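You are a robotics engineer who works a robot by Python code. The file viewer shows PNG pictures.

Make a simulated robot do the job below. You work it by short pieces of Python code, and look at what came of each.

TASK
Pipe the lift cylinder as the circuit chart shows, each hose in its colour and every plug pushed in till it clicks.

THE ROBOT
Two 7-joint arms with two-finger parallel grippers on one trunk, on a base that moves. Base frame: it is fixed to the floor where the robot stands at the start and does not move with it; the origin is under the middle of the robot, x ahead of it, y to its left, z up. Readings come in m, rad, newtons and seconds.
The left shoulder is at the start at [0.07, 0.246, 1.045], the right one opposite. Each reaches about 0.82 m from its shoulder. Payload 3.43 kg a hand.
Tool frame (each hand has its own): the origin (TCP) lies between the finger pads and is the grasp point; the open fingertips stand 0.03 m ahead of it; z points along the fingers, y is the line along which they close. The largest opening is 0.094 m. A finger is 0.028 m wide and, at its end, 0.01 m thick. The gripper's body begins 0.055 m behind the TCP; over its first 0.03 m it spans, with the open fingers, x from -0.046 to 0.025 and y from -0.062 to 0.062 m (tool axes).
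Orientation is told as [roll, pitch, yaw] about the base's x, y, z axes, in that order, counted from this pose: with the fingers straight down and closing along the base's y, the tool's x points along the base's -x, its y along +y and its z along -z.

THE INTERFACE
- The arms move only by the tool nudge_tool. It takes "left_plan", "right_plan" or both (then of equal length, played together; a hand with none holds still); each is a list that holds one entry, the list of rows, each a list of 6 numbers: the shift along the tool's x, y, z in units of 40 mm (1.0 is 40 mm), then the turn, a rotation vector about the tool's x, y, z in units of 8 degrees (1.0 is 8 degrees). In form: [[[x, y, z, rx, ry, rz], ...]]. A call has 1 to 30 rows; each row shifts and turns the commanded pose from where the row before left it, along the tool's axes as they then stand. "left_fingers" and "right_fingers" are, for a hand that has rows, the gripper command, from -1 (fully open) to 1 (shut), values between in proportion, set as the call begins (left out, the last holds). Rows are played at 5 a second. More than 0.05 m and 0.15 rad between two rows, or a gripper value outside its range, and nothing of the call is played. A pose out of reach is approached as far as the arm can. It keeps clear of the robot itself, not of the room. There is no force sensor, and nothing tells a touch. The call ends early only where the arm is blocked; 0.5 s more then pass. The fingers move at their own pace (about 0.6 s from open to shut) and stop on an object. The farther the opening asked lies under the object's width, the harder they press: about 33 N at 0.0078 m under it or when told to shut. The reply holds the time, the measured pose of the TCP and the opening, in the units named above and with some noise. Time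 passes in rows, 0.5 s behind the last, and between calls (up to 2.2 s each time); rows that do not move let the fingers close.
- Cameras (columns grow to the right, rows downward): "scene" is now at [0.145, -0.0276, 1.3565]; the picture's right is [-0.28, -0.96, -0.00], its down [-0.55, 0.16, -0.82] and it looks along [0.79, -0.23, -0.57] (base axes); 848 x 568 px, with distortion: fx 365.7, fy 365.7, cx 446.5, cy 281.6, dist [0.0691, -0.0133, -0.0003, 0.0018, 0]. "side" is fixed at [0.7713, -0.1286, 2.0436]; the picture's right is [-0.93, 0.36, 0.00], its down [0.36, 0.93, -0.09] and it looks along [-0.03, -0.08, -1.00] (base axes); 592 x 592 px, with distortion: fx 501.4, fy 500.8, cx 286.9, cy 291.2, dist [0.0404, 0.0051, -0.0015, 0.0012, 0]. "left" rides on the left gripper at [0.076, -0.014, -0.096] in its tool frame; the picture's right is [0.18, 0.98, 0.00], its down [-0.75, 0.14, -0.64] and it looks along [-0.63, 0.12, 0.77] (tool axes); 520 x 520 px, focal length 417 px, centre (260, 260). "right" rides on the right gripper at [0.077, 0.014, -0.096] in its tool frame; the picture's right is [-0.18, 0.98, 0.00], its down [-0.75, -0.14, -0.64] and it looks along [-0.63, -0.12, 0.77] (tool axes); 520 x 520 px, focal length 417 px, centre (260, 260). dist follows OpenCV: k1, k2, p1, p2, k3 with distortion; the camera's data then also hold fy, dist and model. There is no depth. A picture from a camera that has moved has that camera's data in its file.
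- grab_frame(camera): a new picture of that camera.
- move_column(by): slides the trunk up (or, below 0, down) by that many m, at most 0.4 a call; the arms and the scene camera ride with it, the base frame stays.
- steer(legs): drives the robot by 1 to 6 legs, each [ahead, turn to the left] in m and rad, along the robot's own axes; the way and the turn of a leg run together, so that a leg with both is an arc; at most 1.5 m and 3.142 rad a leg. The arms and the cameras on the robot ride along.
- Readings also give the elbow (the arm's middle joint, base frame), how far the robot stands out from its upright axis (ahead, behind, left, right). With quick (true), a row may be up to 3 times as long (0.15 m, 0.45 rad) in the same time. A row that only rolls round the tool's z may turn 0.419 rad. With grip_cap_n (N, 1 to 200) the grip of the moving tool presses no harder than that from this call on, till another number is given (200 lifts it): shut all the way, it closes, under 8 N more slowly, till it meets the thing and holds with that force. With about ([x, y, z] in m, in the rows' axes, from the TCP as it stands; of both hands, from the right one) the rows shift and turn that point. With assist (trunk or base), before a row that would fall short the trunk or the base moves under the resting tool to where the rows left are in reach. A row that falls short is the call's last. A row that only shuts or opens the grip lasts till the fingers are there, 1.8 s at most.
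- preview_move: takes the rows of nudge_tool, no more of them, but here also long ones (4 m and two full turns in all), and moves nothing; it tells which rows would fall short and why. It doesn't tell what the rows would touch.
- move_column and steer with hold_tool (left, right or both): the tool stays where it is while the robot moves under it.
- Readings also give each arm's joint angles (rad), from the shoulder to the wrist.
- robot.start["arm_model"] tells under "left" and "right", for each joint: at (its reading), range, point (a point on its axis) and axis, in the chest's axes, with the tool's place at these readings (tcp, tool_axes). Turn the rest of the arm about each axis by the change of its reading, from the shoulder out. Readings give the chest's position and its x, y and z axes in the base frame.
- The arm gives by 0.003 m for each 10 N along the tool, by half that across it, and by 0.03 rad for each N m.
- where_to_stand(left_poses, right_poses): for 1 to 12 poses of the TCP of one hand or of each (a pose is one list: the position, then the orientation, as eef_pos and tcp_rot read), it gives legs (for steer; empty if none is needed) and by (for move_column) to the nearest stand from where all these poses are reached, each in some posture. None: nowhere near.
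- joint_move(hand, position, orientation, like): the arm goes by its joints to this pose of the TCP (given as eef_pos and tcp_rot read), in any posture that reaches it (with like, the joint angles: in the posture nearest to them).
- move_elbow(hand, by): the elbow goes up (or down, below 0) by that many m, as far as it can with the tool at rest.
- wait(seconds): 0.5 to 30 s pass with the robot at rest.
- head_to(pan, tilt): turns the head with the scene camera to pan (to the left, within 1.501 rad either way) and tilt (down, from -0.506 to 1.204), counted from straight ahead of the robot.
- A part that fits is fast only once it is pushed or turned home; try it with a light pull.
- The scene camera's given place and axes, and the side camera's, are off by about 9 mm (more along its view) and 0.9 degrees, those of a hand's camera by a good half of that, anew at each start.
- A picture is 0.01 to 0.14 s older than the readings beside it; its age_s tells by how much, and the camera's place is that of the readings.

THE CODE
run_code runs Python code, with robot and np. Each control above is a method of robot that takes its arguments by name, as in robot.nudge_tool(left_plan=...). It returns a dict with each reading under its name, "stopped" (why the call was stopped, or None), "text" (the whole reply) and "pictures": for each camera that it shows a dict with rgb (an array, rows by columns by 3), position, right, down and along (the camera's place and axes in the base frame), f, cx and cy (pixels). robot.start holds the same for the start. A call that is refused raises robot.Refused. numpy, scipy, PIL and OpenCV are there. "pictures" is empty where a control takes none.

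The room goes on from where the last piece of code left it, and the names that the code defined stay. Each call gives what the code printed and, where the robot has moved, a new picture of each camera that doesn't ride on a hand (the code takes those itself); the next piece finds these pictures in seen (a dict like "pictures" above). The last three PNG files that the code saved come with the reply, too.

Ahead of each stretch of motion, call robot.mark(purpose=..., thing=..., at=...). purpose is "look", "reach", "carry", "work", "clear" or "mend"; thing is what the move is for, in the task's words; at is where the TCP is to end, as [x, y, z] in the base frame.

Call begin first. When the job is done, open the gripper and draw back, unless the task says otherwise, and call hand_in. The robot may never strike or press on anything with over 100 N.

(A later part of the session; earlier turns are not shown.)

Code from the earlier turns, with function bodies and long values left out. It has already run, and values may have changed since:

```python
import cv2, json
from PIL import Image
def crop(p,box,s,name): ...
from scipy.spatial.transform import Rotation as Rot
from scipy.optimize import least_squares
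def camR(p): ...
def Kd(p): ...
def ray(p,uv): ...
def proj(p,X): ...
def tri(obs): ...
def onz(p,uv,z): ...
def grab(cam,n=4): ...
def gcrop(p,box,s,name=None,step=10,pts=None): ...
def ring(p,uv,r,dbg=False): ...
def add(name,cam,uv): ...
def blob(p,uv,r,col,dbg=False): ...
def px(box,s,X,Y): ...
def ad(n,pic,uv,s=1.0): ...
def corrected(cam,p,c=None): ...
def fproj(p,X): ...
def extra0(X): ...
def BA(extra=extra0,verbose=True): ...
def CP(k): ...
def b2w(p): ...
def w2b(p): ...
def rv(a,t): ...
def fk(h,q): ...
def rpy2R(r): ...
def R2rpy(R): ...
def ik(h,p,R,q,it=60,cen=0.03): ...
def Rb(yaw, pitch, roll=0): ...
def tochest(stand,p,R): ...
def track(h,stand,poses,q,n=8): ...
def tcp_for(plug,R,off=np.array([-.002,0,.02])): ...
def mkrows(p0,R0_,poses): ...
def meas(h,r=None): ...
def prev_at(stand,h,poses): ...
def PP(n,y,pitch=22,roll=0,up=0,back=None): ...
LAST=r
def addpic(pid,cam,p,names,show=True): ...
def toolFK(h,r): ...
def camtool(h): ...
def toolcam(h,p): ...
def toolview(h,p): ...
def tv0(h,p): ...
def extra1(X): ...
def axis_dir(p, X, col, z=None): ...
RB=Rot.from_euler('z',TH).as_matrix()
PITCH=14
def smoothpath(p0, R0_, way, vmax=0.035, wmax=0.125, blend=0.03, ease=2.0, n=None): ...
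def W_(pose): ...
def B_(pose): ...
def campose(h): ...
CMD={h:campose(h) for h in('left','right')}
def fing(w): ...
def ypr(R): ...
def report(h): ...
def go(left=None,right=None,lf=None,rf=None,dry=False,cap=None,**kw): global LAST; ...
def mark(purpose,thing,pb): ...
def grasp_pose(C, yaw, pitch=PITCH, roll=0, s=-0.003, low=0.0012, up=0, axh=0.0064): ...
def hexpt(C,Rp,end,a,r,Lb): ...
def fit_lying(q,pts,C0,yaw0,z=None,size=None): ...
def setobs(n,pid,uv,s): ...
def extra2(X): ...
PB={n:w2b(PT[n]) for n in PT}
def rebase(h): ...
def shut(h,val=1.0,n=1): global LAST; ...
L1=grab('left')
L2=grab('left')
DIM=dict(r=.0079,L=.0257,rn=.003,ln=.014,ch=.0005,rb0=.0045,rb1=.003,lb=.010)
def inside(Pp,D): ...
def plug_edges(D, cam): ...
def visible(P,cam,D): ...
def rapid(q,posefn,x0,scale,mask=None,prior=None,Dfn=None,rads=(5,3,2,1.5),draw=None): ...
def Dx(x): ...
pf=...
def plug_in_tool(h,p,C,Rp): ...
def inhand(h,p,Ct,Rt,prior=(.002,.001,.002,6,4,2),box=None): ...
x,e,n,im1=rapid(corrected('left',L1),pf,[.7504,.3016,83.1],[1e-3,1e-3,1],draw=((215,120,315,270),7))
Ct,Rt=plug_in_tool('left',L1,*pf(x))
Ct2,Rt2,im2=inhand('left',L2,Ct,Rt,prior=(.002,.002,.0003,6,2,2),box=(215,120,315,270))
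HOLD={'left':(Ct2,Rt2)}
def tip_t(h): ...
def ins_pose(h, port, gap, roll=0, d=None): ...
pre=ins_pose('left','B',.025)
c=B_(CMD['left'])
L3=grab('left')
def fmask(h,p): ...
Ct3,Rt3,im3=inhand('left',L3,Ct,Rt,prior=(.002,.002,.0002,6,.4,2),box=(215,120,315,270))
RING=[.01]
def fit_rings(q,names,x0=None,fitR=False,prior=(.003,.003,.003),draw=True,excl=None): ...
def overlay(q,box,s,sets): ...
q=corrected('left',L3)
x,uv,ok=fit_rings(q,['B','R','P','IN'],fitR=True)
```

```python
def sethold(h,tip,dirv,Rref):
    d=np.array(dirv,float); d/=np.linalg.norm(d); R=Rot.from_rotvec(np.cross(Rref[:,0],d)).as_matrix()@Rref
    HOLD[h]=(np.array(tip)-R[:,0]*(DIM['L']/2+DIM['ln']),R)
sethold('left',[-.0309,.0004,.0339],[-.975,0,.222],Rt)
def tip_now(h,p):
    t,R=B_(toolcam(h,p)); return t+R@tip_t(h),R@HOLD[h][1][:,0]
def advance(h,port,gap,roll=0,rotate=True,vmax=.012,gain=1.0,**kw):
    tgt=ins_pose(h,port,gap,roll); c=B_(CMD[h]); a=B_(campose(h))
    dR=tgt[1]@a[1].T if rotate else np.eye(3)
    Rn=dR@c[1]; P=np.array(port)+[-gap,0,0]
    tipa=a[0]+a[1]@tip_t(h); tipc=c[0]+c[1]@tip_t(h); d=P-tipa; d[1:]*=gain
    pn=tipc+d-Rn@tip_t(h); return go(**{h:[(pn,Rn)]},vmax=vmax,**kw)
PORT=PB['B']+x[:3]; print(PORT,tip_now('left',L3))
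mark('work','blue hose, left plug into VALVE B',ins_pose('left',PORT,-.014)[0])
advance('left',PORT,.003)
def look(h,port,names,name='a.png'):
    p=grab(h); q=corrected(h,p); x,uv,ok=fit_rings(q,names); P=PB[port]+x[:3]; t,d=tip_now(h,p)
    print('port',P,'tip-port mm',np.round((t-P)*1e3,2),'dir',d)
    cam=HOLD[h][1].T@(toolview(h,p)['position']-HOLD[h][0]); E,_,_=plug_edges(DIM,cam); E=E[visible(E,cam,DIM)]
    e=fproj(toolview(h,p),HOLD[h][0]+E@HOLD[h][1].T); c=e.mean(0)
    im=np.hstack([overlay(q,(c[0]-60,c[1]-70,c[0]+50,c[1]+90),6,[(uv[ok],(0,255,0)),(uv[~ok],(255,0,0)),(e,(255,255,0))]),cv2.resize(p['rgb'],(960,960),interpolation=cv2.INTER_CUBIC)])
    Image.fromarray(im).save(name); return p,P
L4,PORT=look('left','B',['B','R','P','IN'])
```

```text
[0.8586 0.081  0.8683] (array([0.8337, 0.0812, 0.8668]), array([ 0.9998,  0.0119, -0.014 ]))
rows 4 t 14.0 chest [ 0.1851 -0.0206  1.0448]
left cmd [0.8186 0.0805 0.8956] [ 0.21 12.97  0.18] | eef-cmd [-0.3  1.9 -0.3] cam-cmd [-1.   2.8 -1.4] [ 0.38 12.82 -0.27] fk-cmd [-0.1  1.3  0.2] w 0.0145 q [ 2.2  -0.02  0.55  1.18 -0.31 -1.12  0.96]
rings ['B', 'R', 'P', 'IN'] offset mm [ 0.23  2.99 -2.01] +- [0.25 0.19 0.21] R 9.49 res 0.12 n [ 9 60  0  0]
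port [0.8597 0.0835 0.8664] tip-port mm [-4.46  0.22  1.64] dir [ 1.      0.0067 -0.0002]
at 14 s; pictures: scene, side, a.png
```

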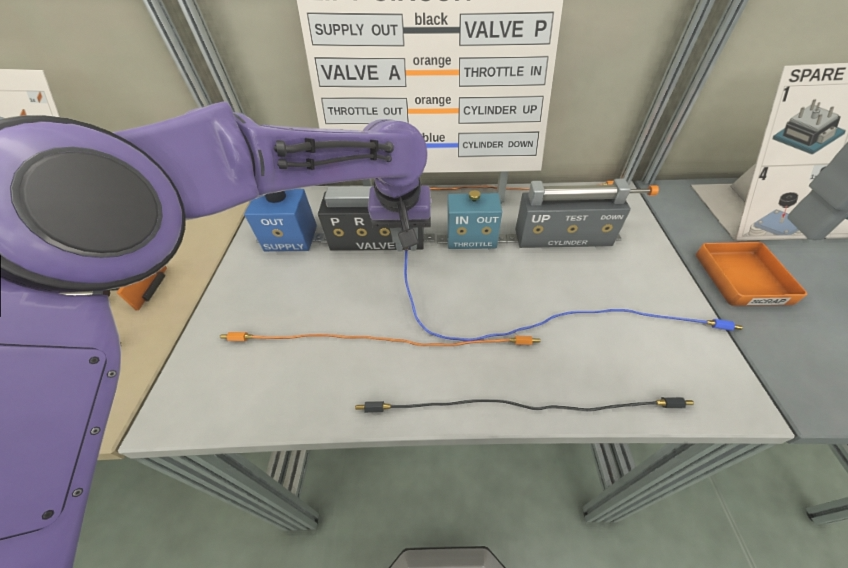

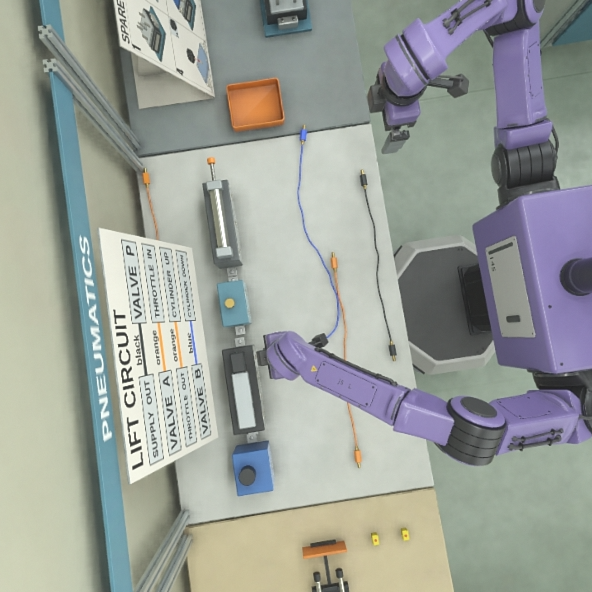

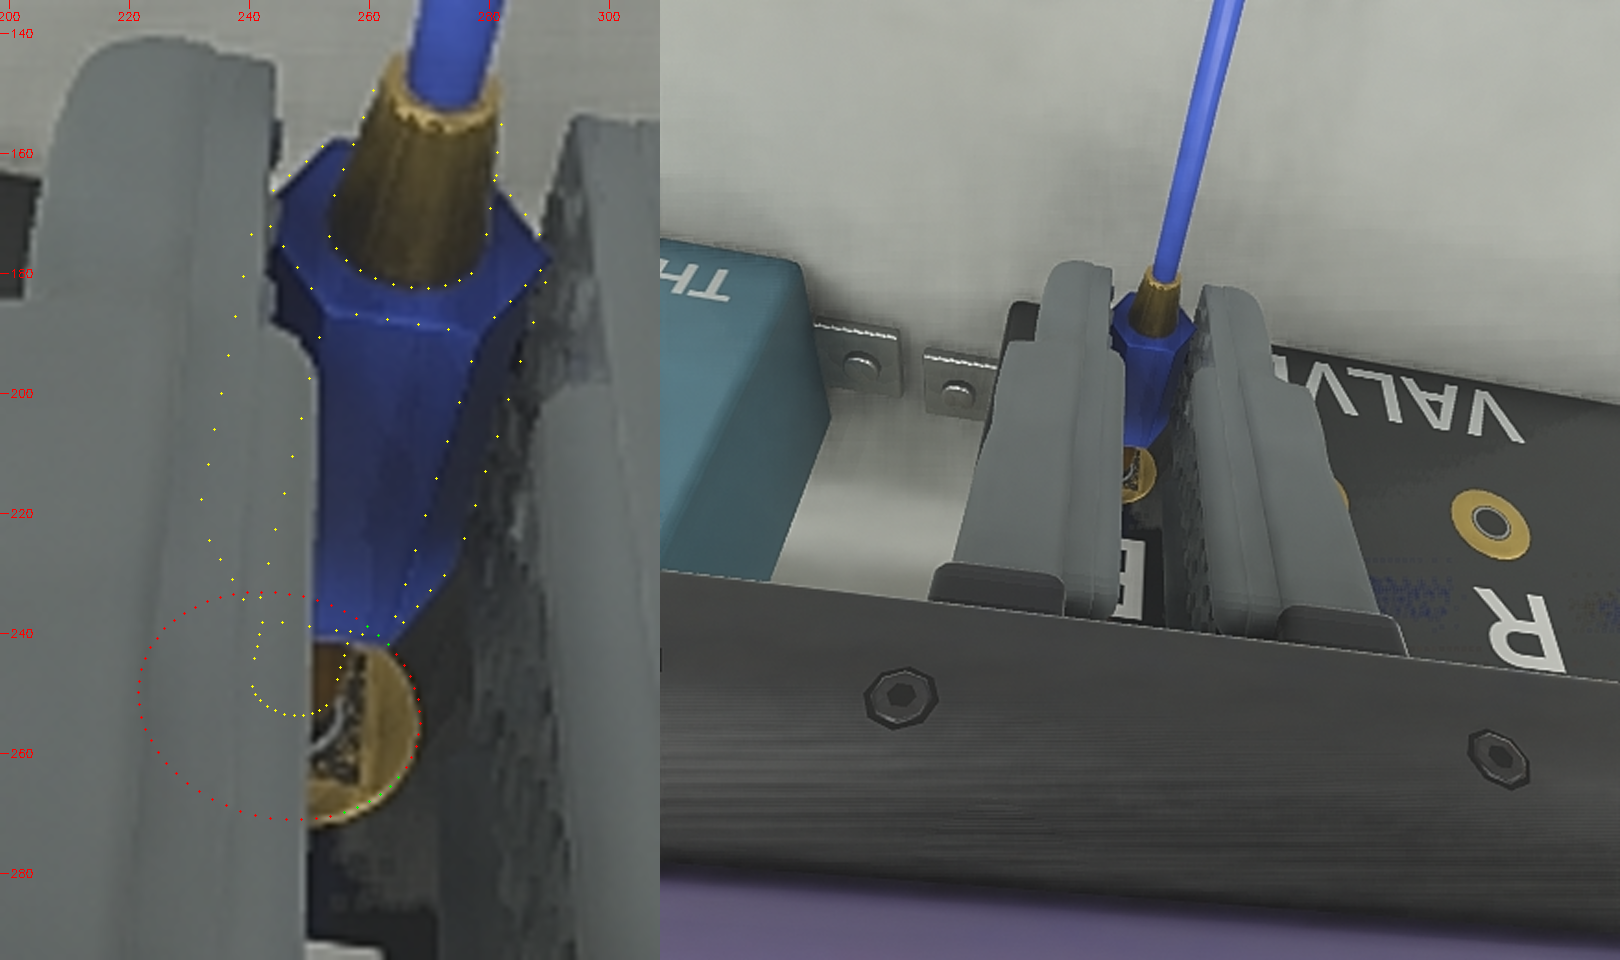

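```python
def atpose(h,p,pose):
    t,Rc=camtool(h); q=dict(p); q['position']=pose[0]+pose[1]@t; q['right'],q['down'],q['along']=(pose[1]@Rc).T; return corrected(h,q)
def fit_rings(q,names,main,x0=None,prior=(.003,.003,.003,.003,.003,.003),excl=None,rads=(7,4,2.5,2,2)):
    im=q['rgb'].astype(np.float32); sc=im[...,0]-im[...,2]; x=np.zeros(6) if x0 is None else np.array(x0,float)
    a=np.radians(np.arange(0,360,4.)); N=np.c_[0*a,np.cos(a),np.sin(a)]; M=PB[main]
    def pts(x,k=1): return fproj(q,(np.vstack([(PB[n]-M+N*RING[0]*k) for n in names])@Rot.from_rotvec(x[3:]).as_matrix().T+M+x[:3])@RB.T)
    for rad in rads:
        uv=pts(x); t=pts(x,1.01)-uv
        tg_=np.vstack([np.roll(u,-1,0)-np.roll(u,1,0) for u in uv.reshape(len(names),-1,2)]); n=np.c_[-tg_[:,1],tg_[:,0]]; n/=np.linalg.norm(n,axis=1)[:,None]; n*=np.sign((n*t).sum(1))[:,None]
        s=np.arange(-rad-1,rad+1.01,.125); g=(uv[:,None]+n[:,None]*s[None,:,None]).astype(np.float32)
        prof=cv2.remap(sc,g[...,0],g[...,1],cv2.INTER_CUBIC); gr=prof[:,:-16]-prof[:,16:]; sm=s[8:-8]; j=gr.argmax(1); st=gr.max(1)
        ok=(st>28)&(j>0)&(j<len(sm)-1)&(uv>2).all(1)&(uv<q['rgb'].shape[1::-1]-np.array(3)).all(1)&(prof[np.arange(len(j)),j]>25)
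        if excl is not None: ok&=excl(uv)
        tg=uv+n*sm[j][:,None]
        def res(xx): return np.r_[((pts(xx)-tg)*n).sum(1)[ok]/.7,xx/np.array(prior)]
        sol=least_squares(res,x,x_scale=1e-3,loss='soft_l1'); x=sol.x
    e=((pts(x)-tg)*n).sum(1)[ok]; sdv=np.sqrt(np.diag(np.linalg.inv(sol.jac.T@sol.jac)))
    print('rings',names,'offset mm/mrad',np.round(x*1e3,2),'+-',np.round(sdv[:3]*1e3,2),'res %.2f'%np.median(abs(e)),'n',ok.reshape(len(names),-1).sum(1))
    return x,pts(x),ok
def tipc(h):
    t,R=B_(CMD[h]); return t+R@tip_t(h),R@HOLD[h][1][:,0]
def look(h,port,names,name='a.png',p=None,x0=None,excl=None):
    p=p or grab(h); q=atpose(h,p,CMD[h]); x,uv,ok=fit_rings(q,names,port,x0,excl=excl); P=PB[port]+x[:3]; t,d=tipc(h)
    print('port',P,'tip-port mm',np.round((t-P)*1e3,2),'dir',d)
    cam=HOLD[h][1].T@(toolview(h,p)['position']-HOLD[h][0]); E,_,_=plug_edges(DIM,cam); E=E[visible(E,cam,DIM)]
    e=fproj(toolview(h,p),HOLD[h][0]+E@HOLD[h][1].T); c=e.mean(0)
    im=np.hstack([overlay(q,(c[0]-60,c[1]-70,c[0]+50,c[1]+90),6,[(uv[ok],(0,255,0)),(uv[~ok],(255,0,0)),(e,(255,255,0))]),cv2.resize(p['rgb'],(960,960),interpolation=cv2.INTER_CUBIC)])
    Image.fromarray(im).save(name); return p,P
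fit_rings(atpose('left',L3,W_(pre)),['B','R','P','IN'],'B')
L4,PORT=look('left','B',['B','A','R'],p=L4,excl=lambda uv:~((uv[:,0]<275)&(uv[:,1]<245)))
```

```text
rings ['B', 'R', 'P', 'IN'] offset mm/mrad [-0.47  0.81  1.19  0.85 -0.23 -1.51] +- [0.09 0.06 0.07] res 0.12 n [28 90 52 16]
rings ['B', 'A', 'R'] offset mm/mrad [ 0.58  0.05  0.19  2.19 -0.18 -6.87] +- [0.52 0.13 0.38] res 0.13 n [27  9 90]
port [0.8601 0.0806 0.8686] tip-port mm [-3.78  0.47  0.91] dir [1.     0.0036 0.0024]
at 14 s; pictures: a.png
```

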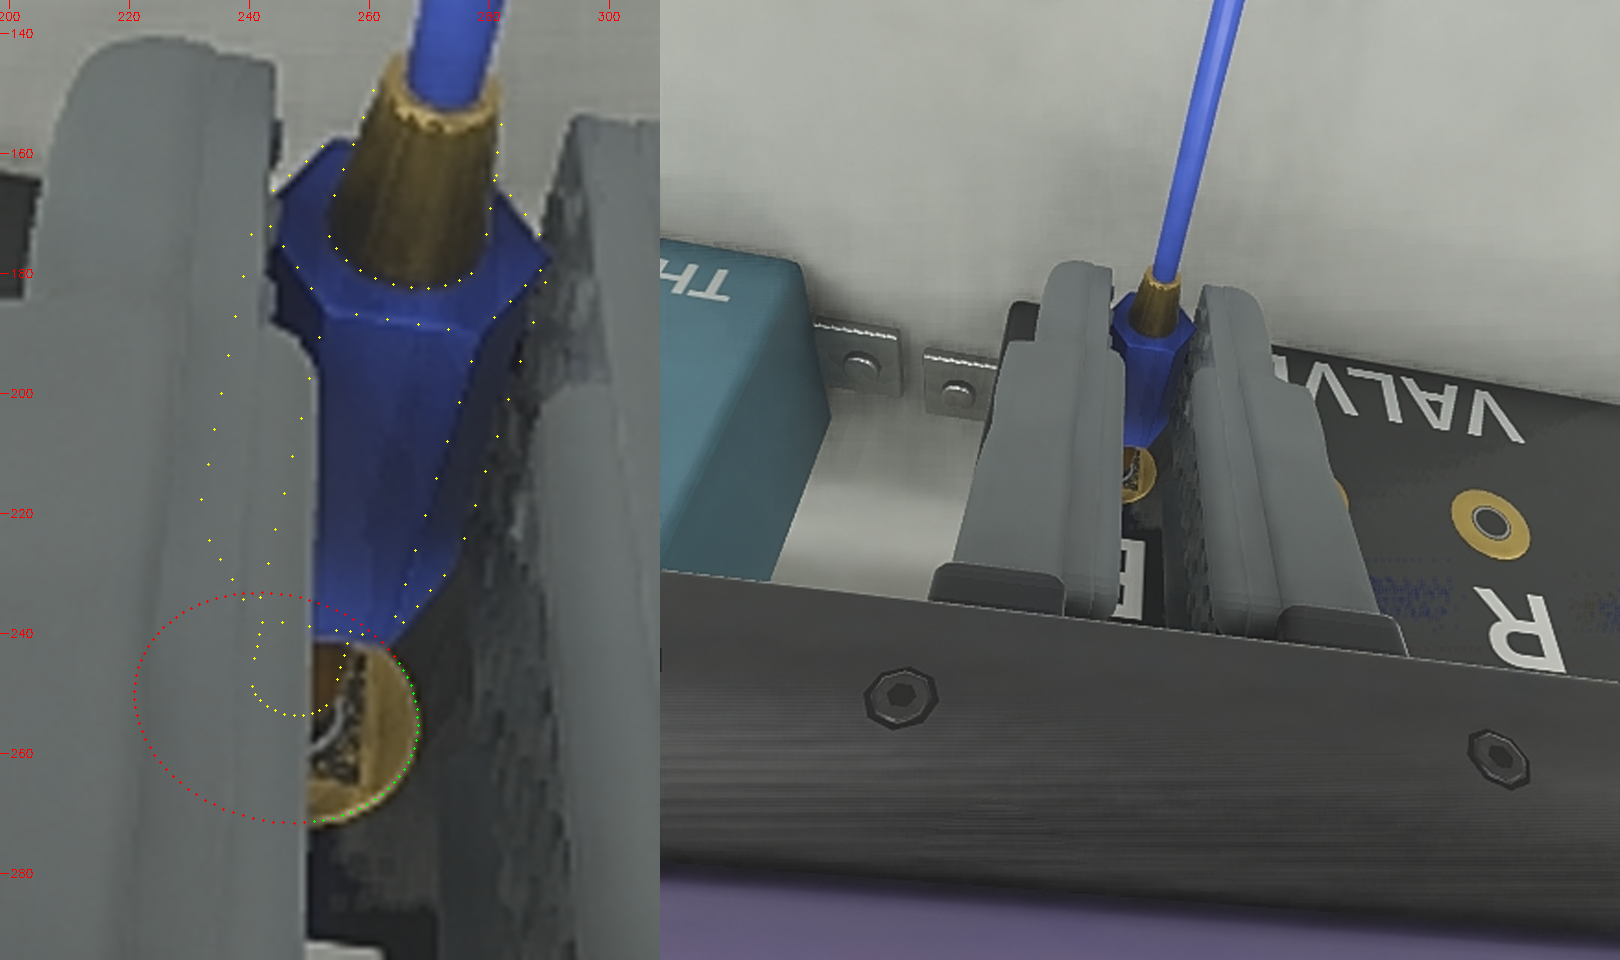

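```python
def shift(h,d,**kw):
    c=B_(CMD[h]); return go(**{h:[(c[0]+np.array(d),c[1])]},**kw)
shift('left',[.0195,-.0001,-.0002],vmax=.004)
L5,P5=look('left','B',['R'],x0=[.002,.0005,.001,0,0,0])
inhand('left',L5,*HOLD['left'],prior=(.002,.002,.0002,6,1,2));
```

```text
rows 7 t 15.8 chest [ 0.1836 -0.0198  1.0451]
left cmd [0.8381 0.0804 0.8954] [ 0.21 12.97  0.18] | eef-cmd [-3.   1.8  1.3] cam-cmd [-4.6  1.5 -0.2] [ 0.3  12.32 -0.08] fk-cmd [-3.4  1.1  1.3] w 0.0145 q [ 2.13 -0.05  0.56  1.04 -0.28 -1.2   0.94]
rings ['R'] offset mm/mrad [ 5.53  1.17 -0.59 -0.05 -1.68 -1.73] +- [0.64 0.43 0.49] res 0.14 n [90]
port [0.865  0.0817 0.8679] tip-port mm [10.77 -0.75  1.49] dir [1.     0.0036 0.0024]
in hand: shift mm [-0.12 -0.11 -0.02] turn [-1.  -0.   0.5] res 0.21 n 52 C [-0.0049  0.0003  0.028 ] dir [-0.9751  0.0087  0.2218]
at 16 s; pictures: scene, side, a.png
```

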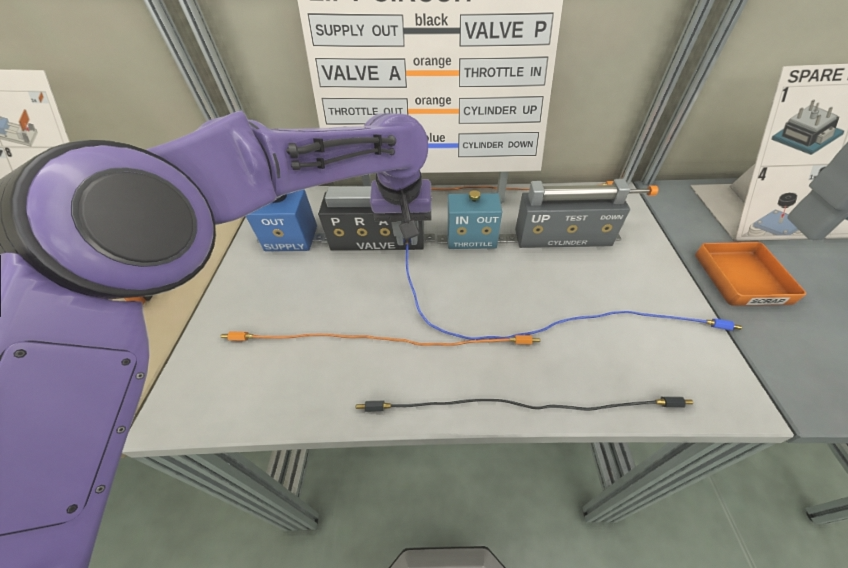

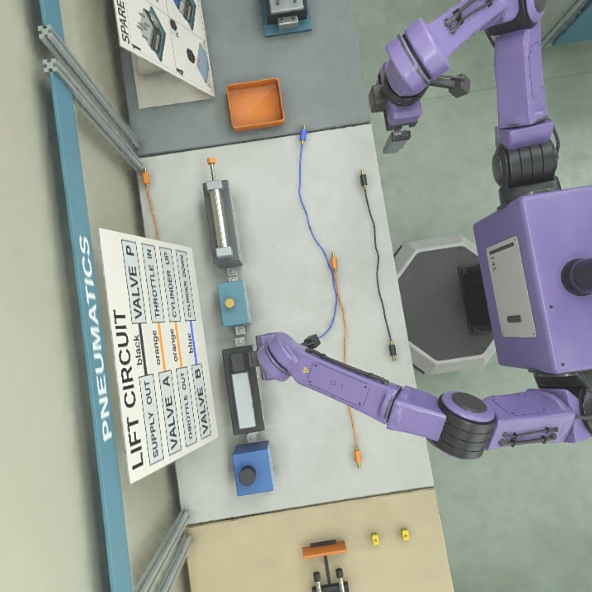

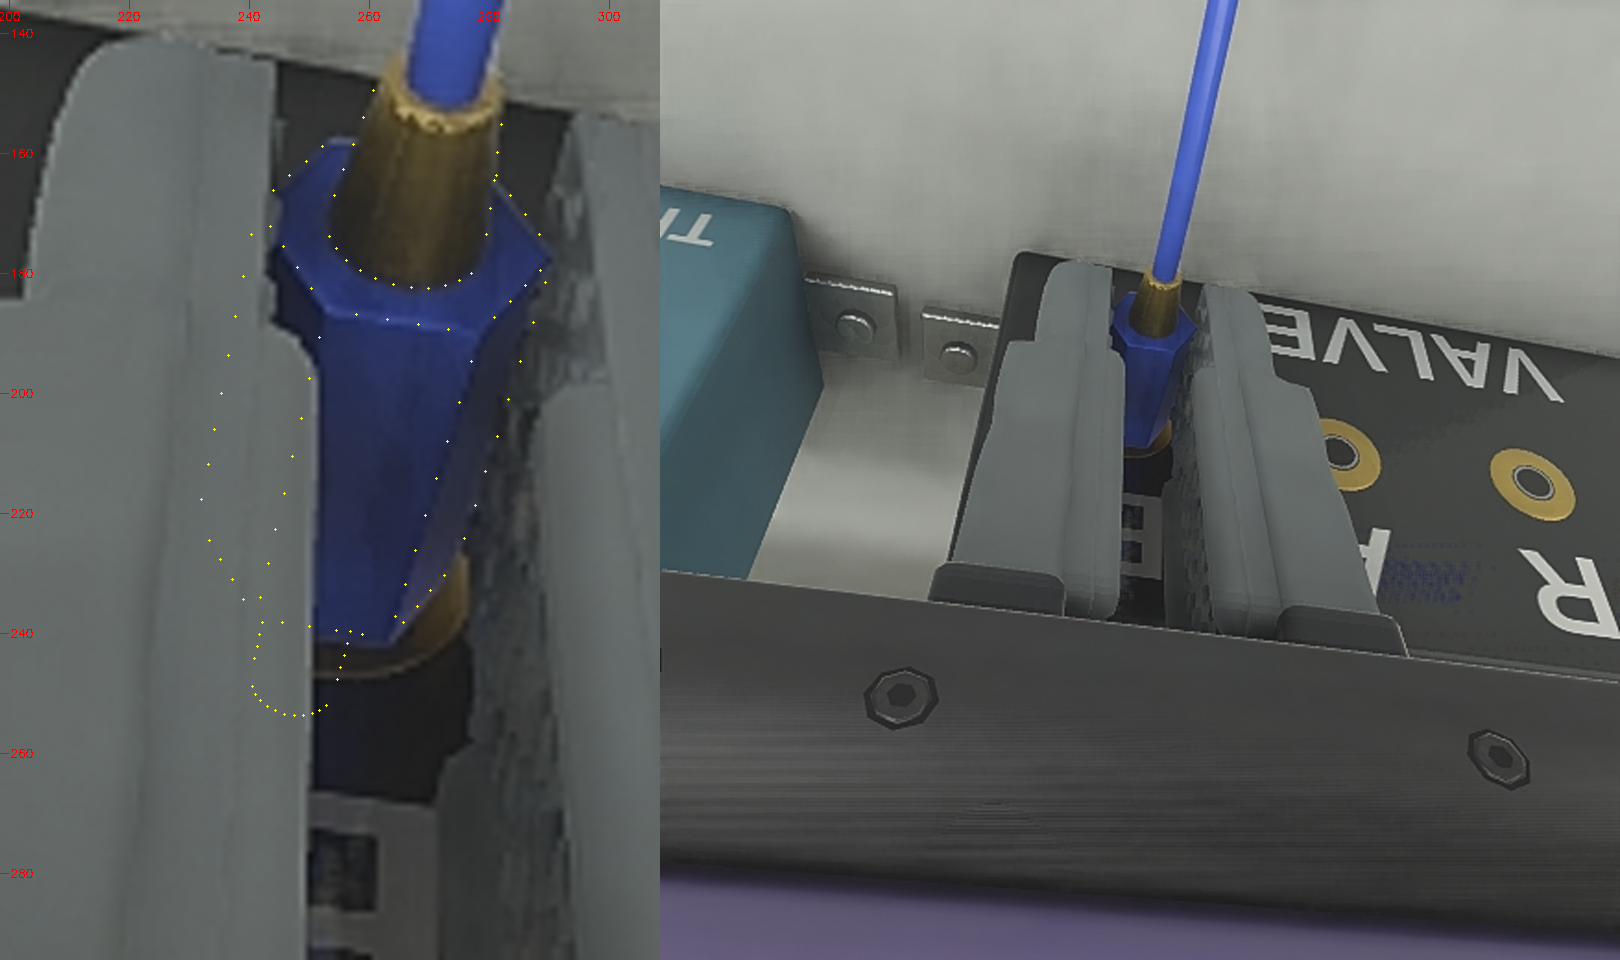

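```python
shift('left',[-.0063,0,0],vmax=.004)
L6,P6=look('left','B',['R','A'],x0=[-.001,.0005,.001,0,0,0],excl=lambda uv:uv[:,0]>375)
Image.fromarray(np.hstack([gcrop(L5,(225,140,305,280),7,step=20),gcrop(L6,(225,140,305,280),7,step=20)])).save('b.png')
```

```text
rows 4 t 16.9 chest [ 0.1852 -0.0199  1.0449]
left cmd [0.8318 0.0804 0.8954] [ 0.21 12.97  0.18] | eef-cmd [3.1 1.9 0.9] cam-cmd [ 1.9  0.4 -1.9] [ 0.25 12.95 -0.11] fk-cmd [ 1.7  2.2 -0.5] w 0.0145 q [ 2.14 -0.03  0.58  1.08 -0.32 -1.18  0.96]
rings ['R', 'A'] offset mm/mrad [-1.68  0.42 -0.07  3.37  0.19 -2.03] +- [0.54 0.27 0.45] res 0.12 n [90 35]
port [0.8578 0.081  0.8684] tip-port mm [11.69 -0.    0.97] dir [1.     0.0036 0.0024]
at 17 s; pictures: scene, side, a.png, b.png
```

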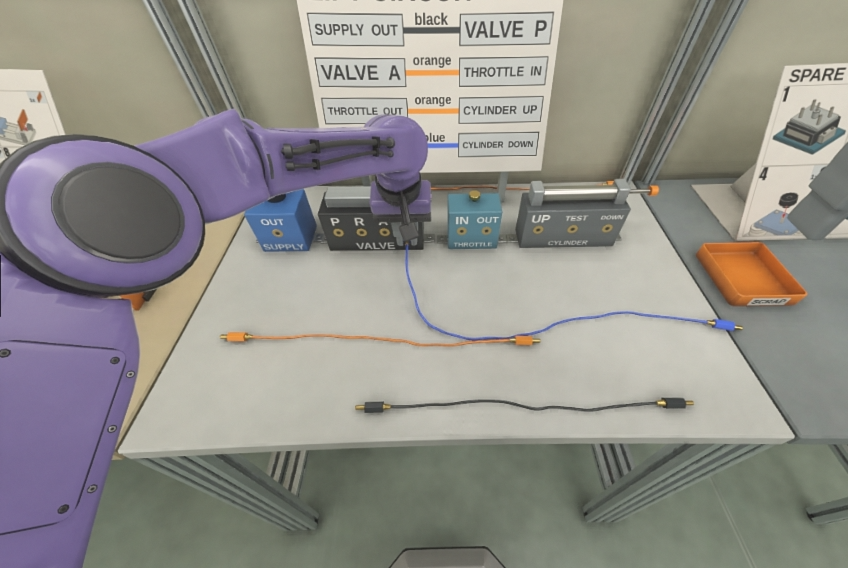

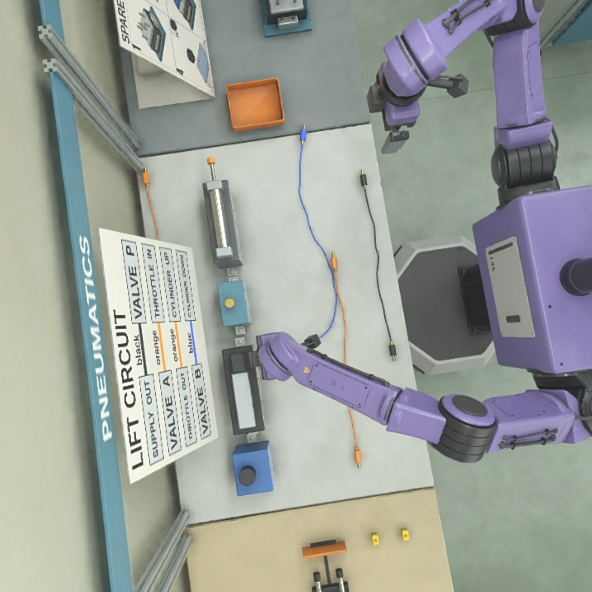

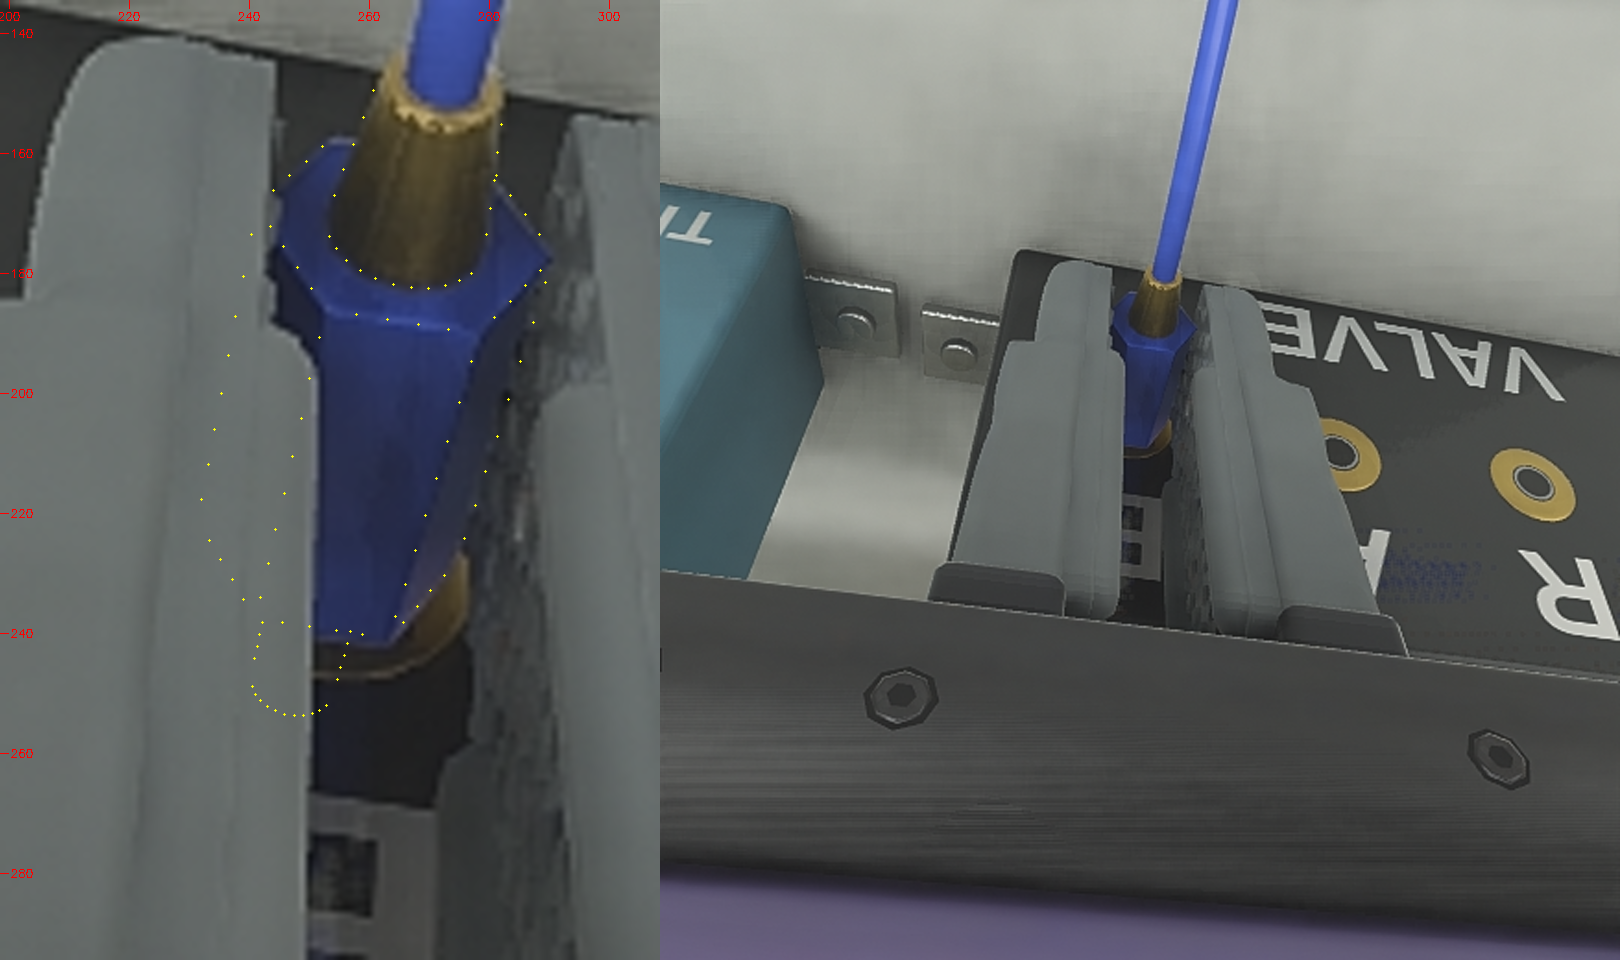

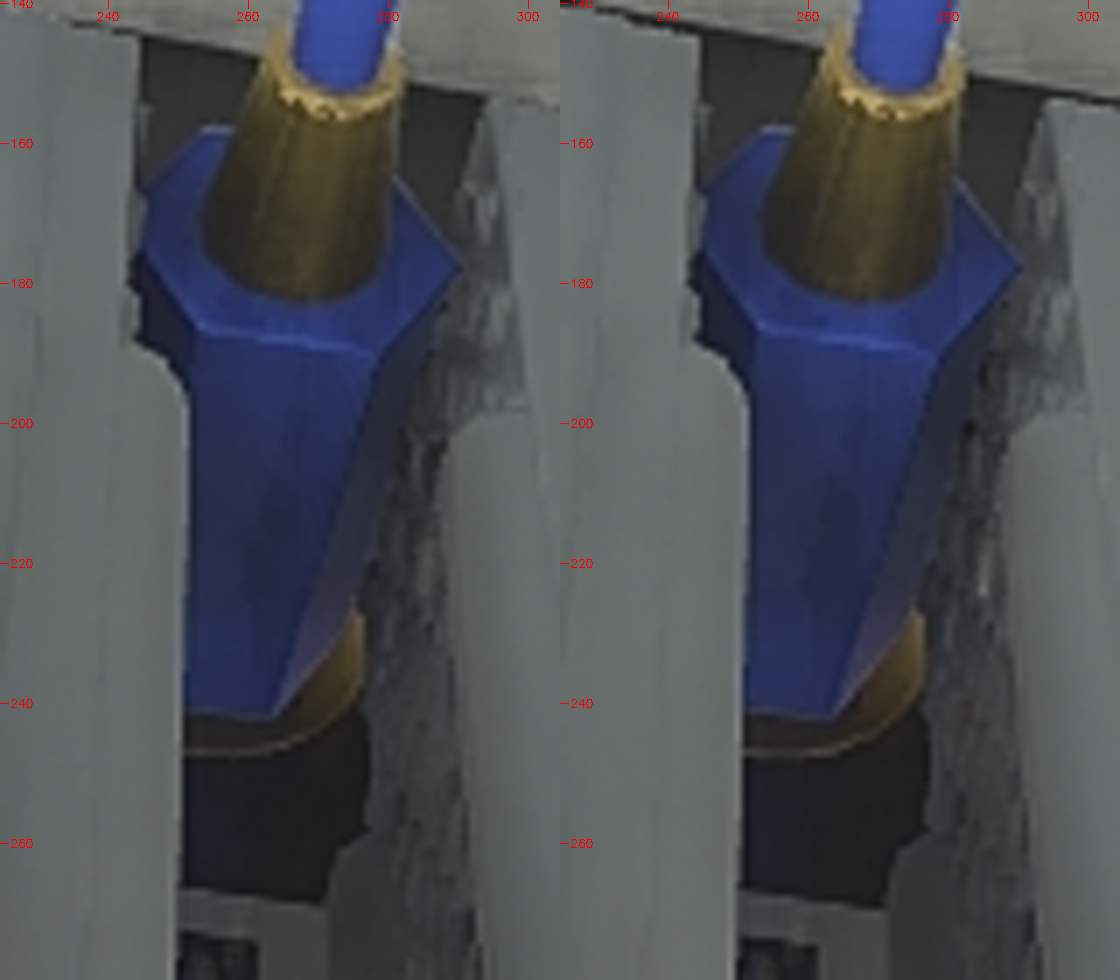

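```python
def release(h,way,w=.034,**kw):
    global LAST
    path=[CMD[h]]+smoothpath(*CMD[h],[W_(x) for x in way],**kw); rows=mkrows(*CMD[h],path); rows[0]=[0]*6
    pv=robot.preview_move(**{h+'_plan':[rows]})
    if 'every row is in reach' not in pv['text']: print(pv['text']); return False
    LAST=robot.nudge_tool(**{h+'_plan':[rows],h+'_fingers':fing(w)})
    if LAST['stopped']: print('STOPPED',LAST['text']); CMD[h]=campose(h); return False
    CMD[h]=path[-1]; print('rows',len(rows),'t',LAST['time']); report(h); return True
DIMH=dict(DIM,r=.0078,L=.0256,ln=.0133,rb0=.0041,rb1=.0033)
ZP=.8263
def find_plug(h,C0,yaw0,p=None,name='a.png',rads=(9,6,4,2.5,1.5),mask=None,D=None):
    p=p or grab(h); q=atpose(h,p,CMD[h]); pf=lambda x:(b2w([x[0],x[1],x[3]]),RB@Rot.from_euler('z',x[2],degrees=True).as_matrix())
    c=proj(q,b2w([C0[0],C0[1],ZP])); box=(int(c[0])-55,int(c[1])-80,int(c[0])+55,int(c[1])+80)
    x,e,n,im=rapid(q,pf,[C0[0],C0[1],yaw0,ZP],[1e-3,1e-3,1,1e-3],prior=np.array([.005,.005,6,.00005]),rads=rads,Dfn=lambda x:D or DIMH,draw=(box,6),mask=mask)
    print('plug',x,'res %.2f n %d'%(e,n)); Image.fromarray(np.hstack([im,cv2.resize(p['rgb'],(960,960),interpolation=cv2.INTER_CUBIC)])).save(name)
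    return np.array([x[0],x[1],ZP]),x[2],p
def GP(C,yaw,up=0,**kw): return grasp_pose([C[0],C[1],ZP],yaw,axh=.0069,low=.0008,up=up,**kw)
c=B_(CMD['left']); hv=GP([.6575,.350],87.8,up=.035)
mark('clear','blue hose, left plug',c[0]+[-.015,0,.05])
release('left',[(c[0]+[-.012,0,.045],c[1])],ease=1.5)
mark('reach','front orange hose, left plug',GP([.6575,.350],87.8)[0])
go(left=[(np.array([.72,.24,.95]),Rb(55,PITCH)),(hv[0]+[0,-.005,.02],hv[1]),hv])
C,yaw,p=find_plug('left',[.6575,.350],87.8)
```

```text
rows 4 t 18.5
left cmd [0.8198 0.0804 0.9404] [ 0.21 12.97  0.18] | eef-cmd [ 1.4  1.2 -1. ] cam-cmd [-0.4  2.2 -1.7] [ 0.32 13.11 -0.05] fk-cmd [ 3.1  1.8 -1.4] w 0.0346 q [ 2.24 -0.01  0.59  1.13 -0.27 -1.24  0.98]
rows 15 t 21.9 chest [ 0.1855 -0.0206  1.0438]
left cmd [0.6571 0.3397 0.8876] [87.8 14.   0. ] | eef-cmd [-0.9  2.5 -1.4] cam-cmd [-0.4  1.  -0.9] [87.85 13.85  0.01] fk-cmd [ 0.8  0.8 -1.2] w 0.0346 q [ 2.7   0.04 -0.07  1.95 -0.12 -0.89  1.96]
plug [ 0.6564  0.3502 87.0561  0.8263] res 0.36 n 96
at 22 s; pictures: scene, side, a.png
```

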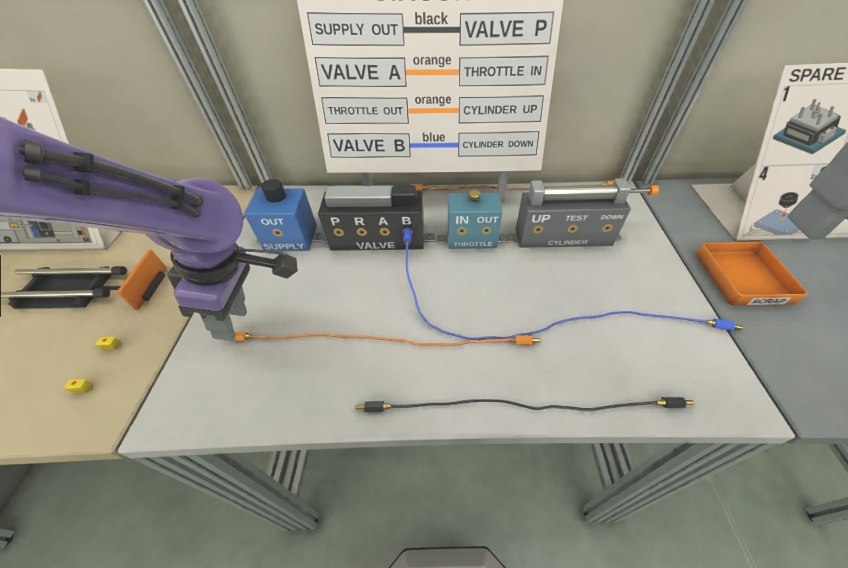

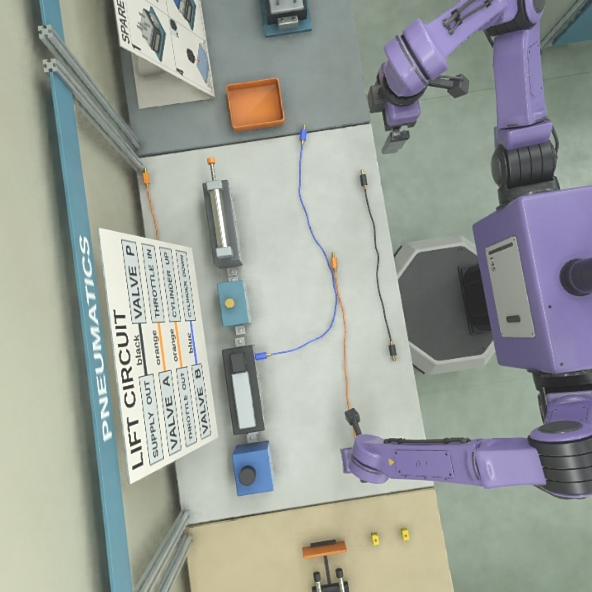

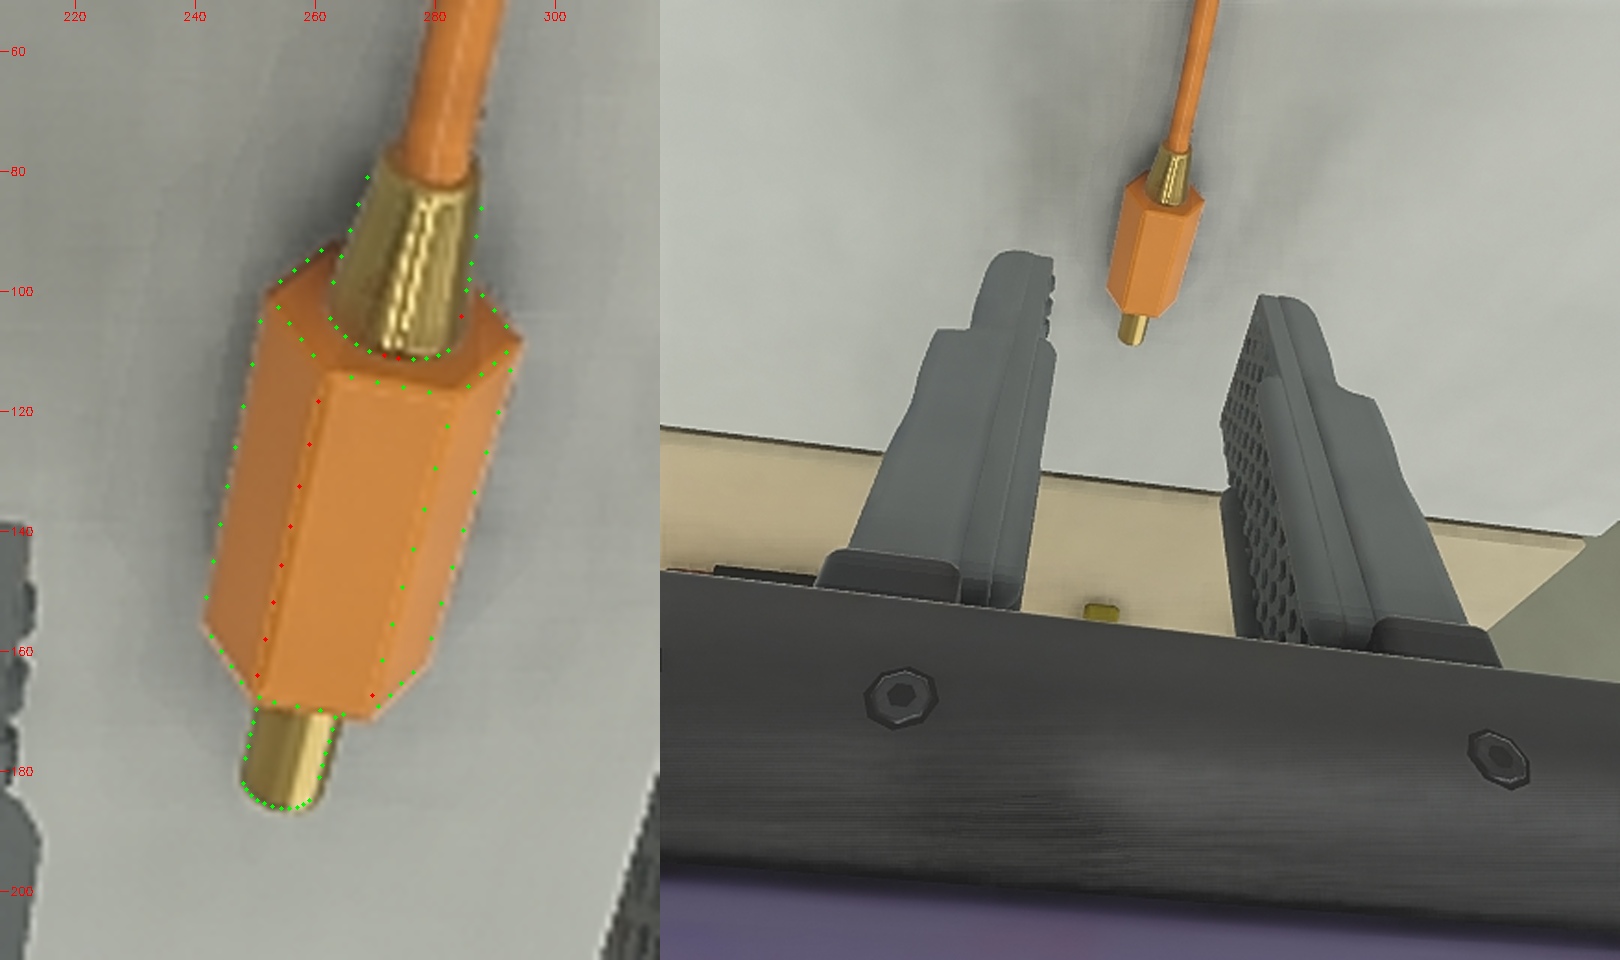

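```python
def take(h,C,yaw,dz=0,thing='',**kw):
    g=GP(C,yaw,up=dz,**kw); mark('reach',thing,g[0])
    if not go(**{h:[g]},vmax=.02): return
    p1=grab(h); shut(h); p2=grab(h); return p1,p2
def hold_fit(h,p1,p2,C,yaw,dz=0,name='a.png'):
    q=atpose(h,p1,CMD[h]); pf=lambda x:(b2w([x[0],x[1],x[3]]),RB@Rot.from_euler('z',x[2],degrees=True).as_matrix())
    c=proj(q,b2w([C[0],C[1],ZP+dz])); box=(int(c[0])-50,int(c[1])-70,int(c[0])+50,int(c[1])+80)
    x,e,n,im1=rapid(q,pf,[C[0],C[1],yaw,ZP+dz],[1e-3,1e-3,1,1e-3],prior=np.array([.003,.003,4,.0001]),draw=(box,7)); print('open',x,e,n)
    Cw,Rw=pf(x); t,R=CMD[h]; Ct,Rt=R.T@(Cw-t),R.T@Rw; print('tool',Ct,Rt[:,0])
    C2,R2,im2=inhand(h,p2,Ct,Rt,prior=(.002,.002,.0002,6,.25,2),box=box); HOLD[h]=(C2,R2); print('tip',tip_t(h))
    Image.fromarray(np.hstack([im1,im2])).save(name)
C=np.array([.6564,.3497,ZP]); p1,p2=take('left',C,87.2,dz=.0007,thing='front orange hose, left plug')
hold_fit('left',p1,p2,C,87.2,dz=.0007)
```

```text
rows 4 t 23.0 chest [ 0.1857 -0.0205  1.0438]
left cmd [0.6559 0.3395 0.8533] [87.2 14.   0. ] | eef-cmd [0.5 0.8 0.6] cam-cmd [ 2.  -0.  -0.9] [87.19 13.93  0.05] fk-cmd [ 1.6  0.6 -1.3] w 0.0346 q [ 2.62  0.03 -0.07  1.95 -0.18 -0.79  1.96]
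t 23.5 None
left cmd [0.6559 0.3395 0.8533] [87.2 14.   0. ] | eef-cmd [0.4 0.7 0.4] cam-cmd [ 1.9 -0.1 -1.2] [87.19 13.93  0.06] fk-cmd [ 1.5  0.6 -1.2] w 0.0143 q [ 2.62  0.03 -0.07  1.95 -0.18 -0.79  1.96]
open [ 0.6557  0.3495 86.9332  0.827 ] 0.2365484382411322 98
tool [-0.0034  0.0006  0.028 ] [-0.9703 -0.0047  0.2419]
in hand: shift mm [ 0.21 -0.54  0.04] turn [-1.5 -0.1  0.1] res 0.33 n 61 C [-0.0036  0.0001  0.028 ] dir [-0.9708 -0.002   0.2397]
tip [-0.0293  0.0001  0.0343]
at 24 s; pictures: scene, side, a.png
```

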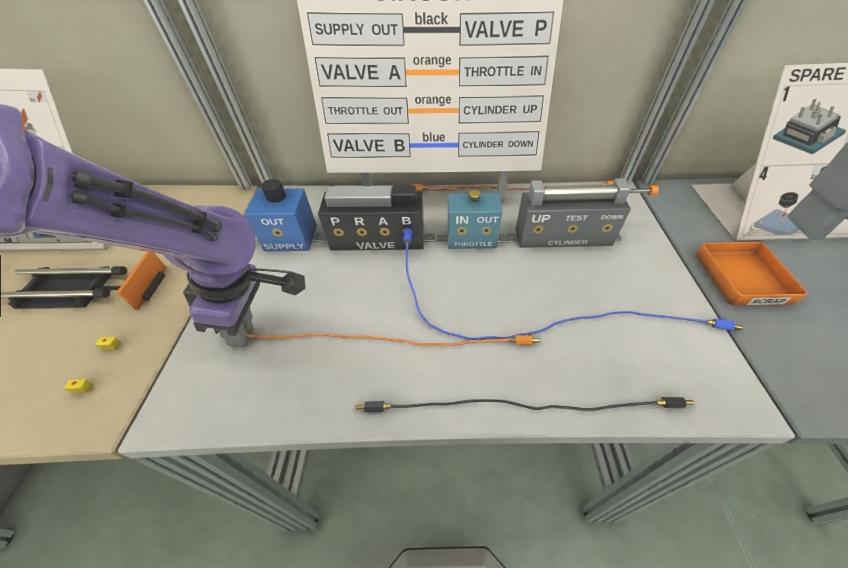

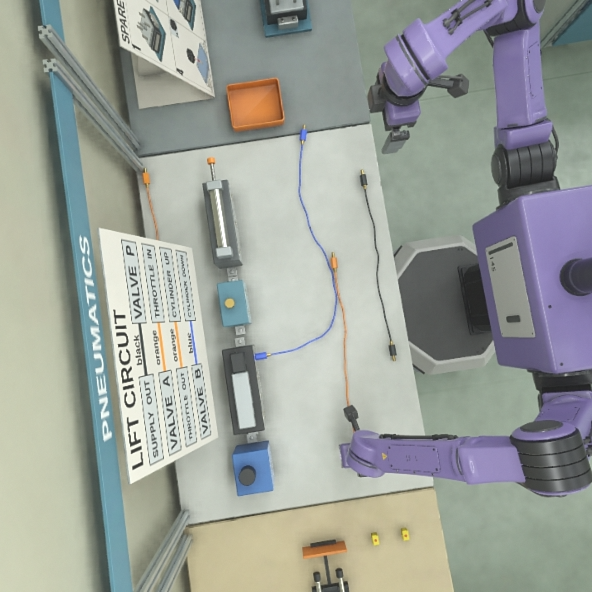

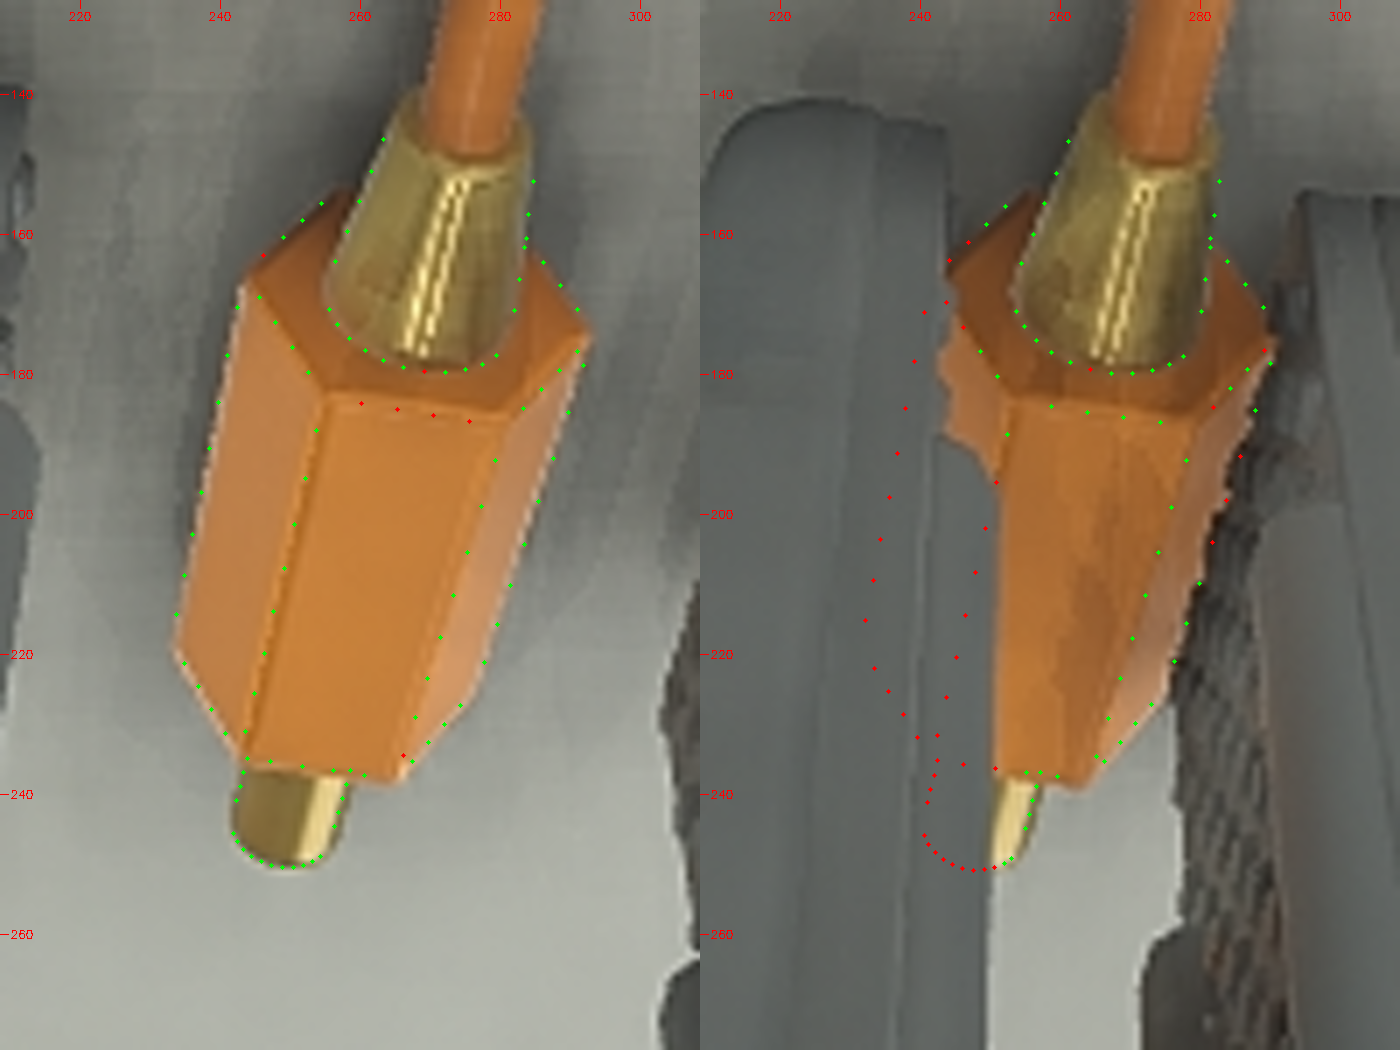

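```python
OFFL=np.array([-.0005,.0005,.001])
pre=ins_pose('left','A',.018,d=OFFL); c=B_(CMD['left'])
mark('carry','front orange hose, left plug to VALVE A',pre[0])
go(left=[(c[0]+[.005,0,.05],c[1]),(np.array([.755,.165,.915]),Rb(18,PITCH)),pre],vmax=.03)
p3=grab('left'); C2,R2,im=inhand('left',p3,*HOLD['left'],prior=(.002,.002,.0002,6,.3,2)); HOLD['left']=(C2,R2); print(tip_t('left'))
_,PORT=look('left','A',['A','R','P'],p=p3,x0=np.r_[OFFL,0,0,0],excl=lambda uv:(uv[:,0]>251)&(uv[:,1]>250))
```

```text
rows 16 t 27.3 chest [ 0.1854 -0.0193  1.0462]
left cmd [0.8043 0.1249 0.8957] [ 0.12 13.87  0.  ] | eef-cmd [ 1.5 -0.8 -2.2] cam-cmd [-0.2 -1.6 -2.8] [ 0.06 13.73 -0.18] fk-cmd [ 0.7 -0.1 -0.2] w 0.0143 q [ 2.26  0.11  0.56  1.35 -0.44 -1.05  0.96]
in hand: shift mm [ 0.01 -0.08 -0.01] turn [ 1.  -4.9 -0.2] res 0.13 n 62 C [-0.0036  0.      0.028 ] dir [-0.9877 -0.0041  0.1564]
[-0.0298 -0.0001  0.0321]
rings ['A', 'R', 'P'] offset mm/mrad [-0.04  2.16  1.34 -0.08  0.2  -0.38] +- [0.33 0.1  0.23] res 0.10 n [37  0 90]
port [0.8595 0.1267 0.8698] tip-port mm [-18.55  -1.8    1.9 ] dir [ 0.9964 -0.0021  0.0849]
at 27 s; pictures: scene, side, a.png
```

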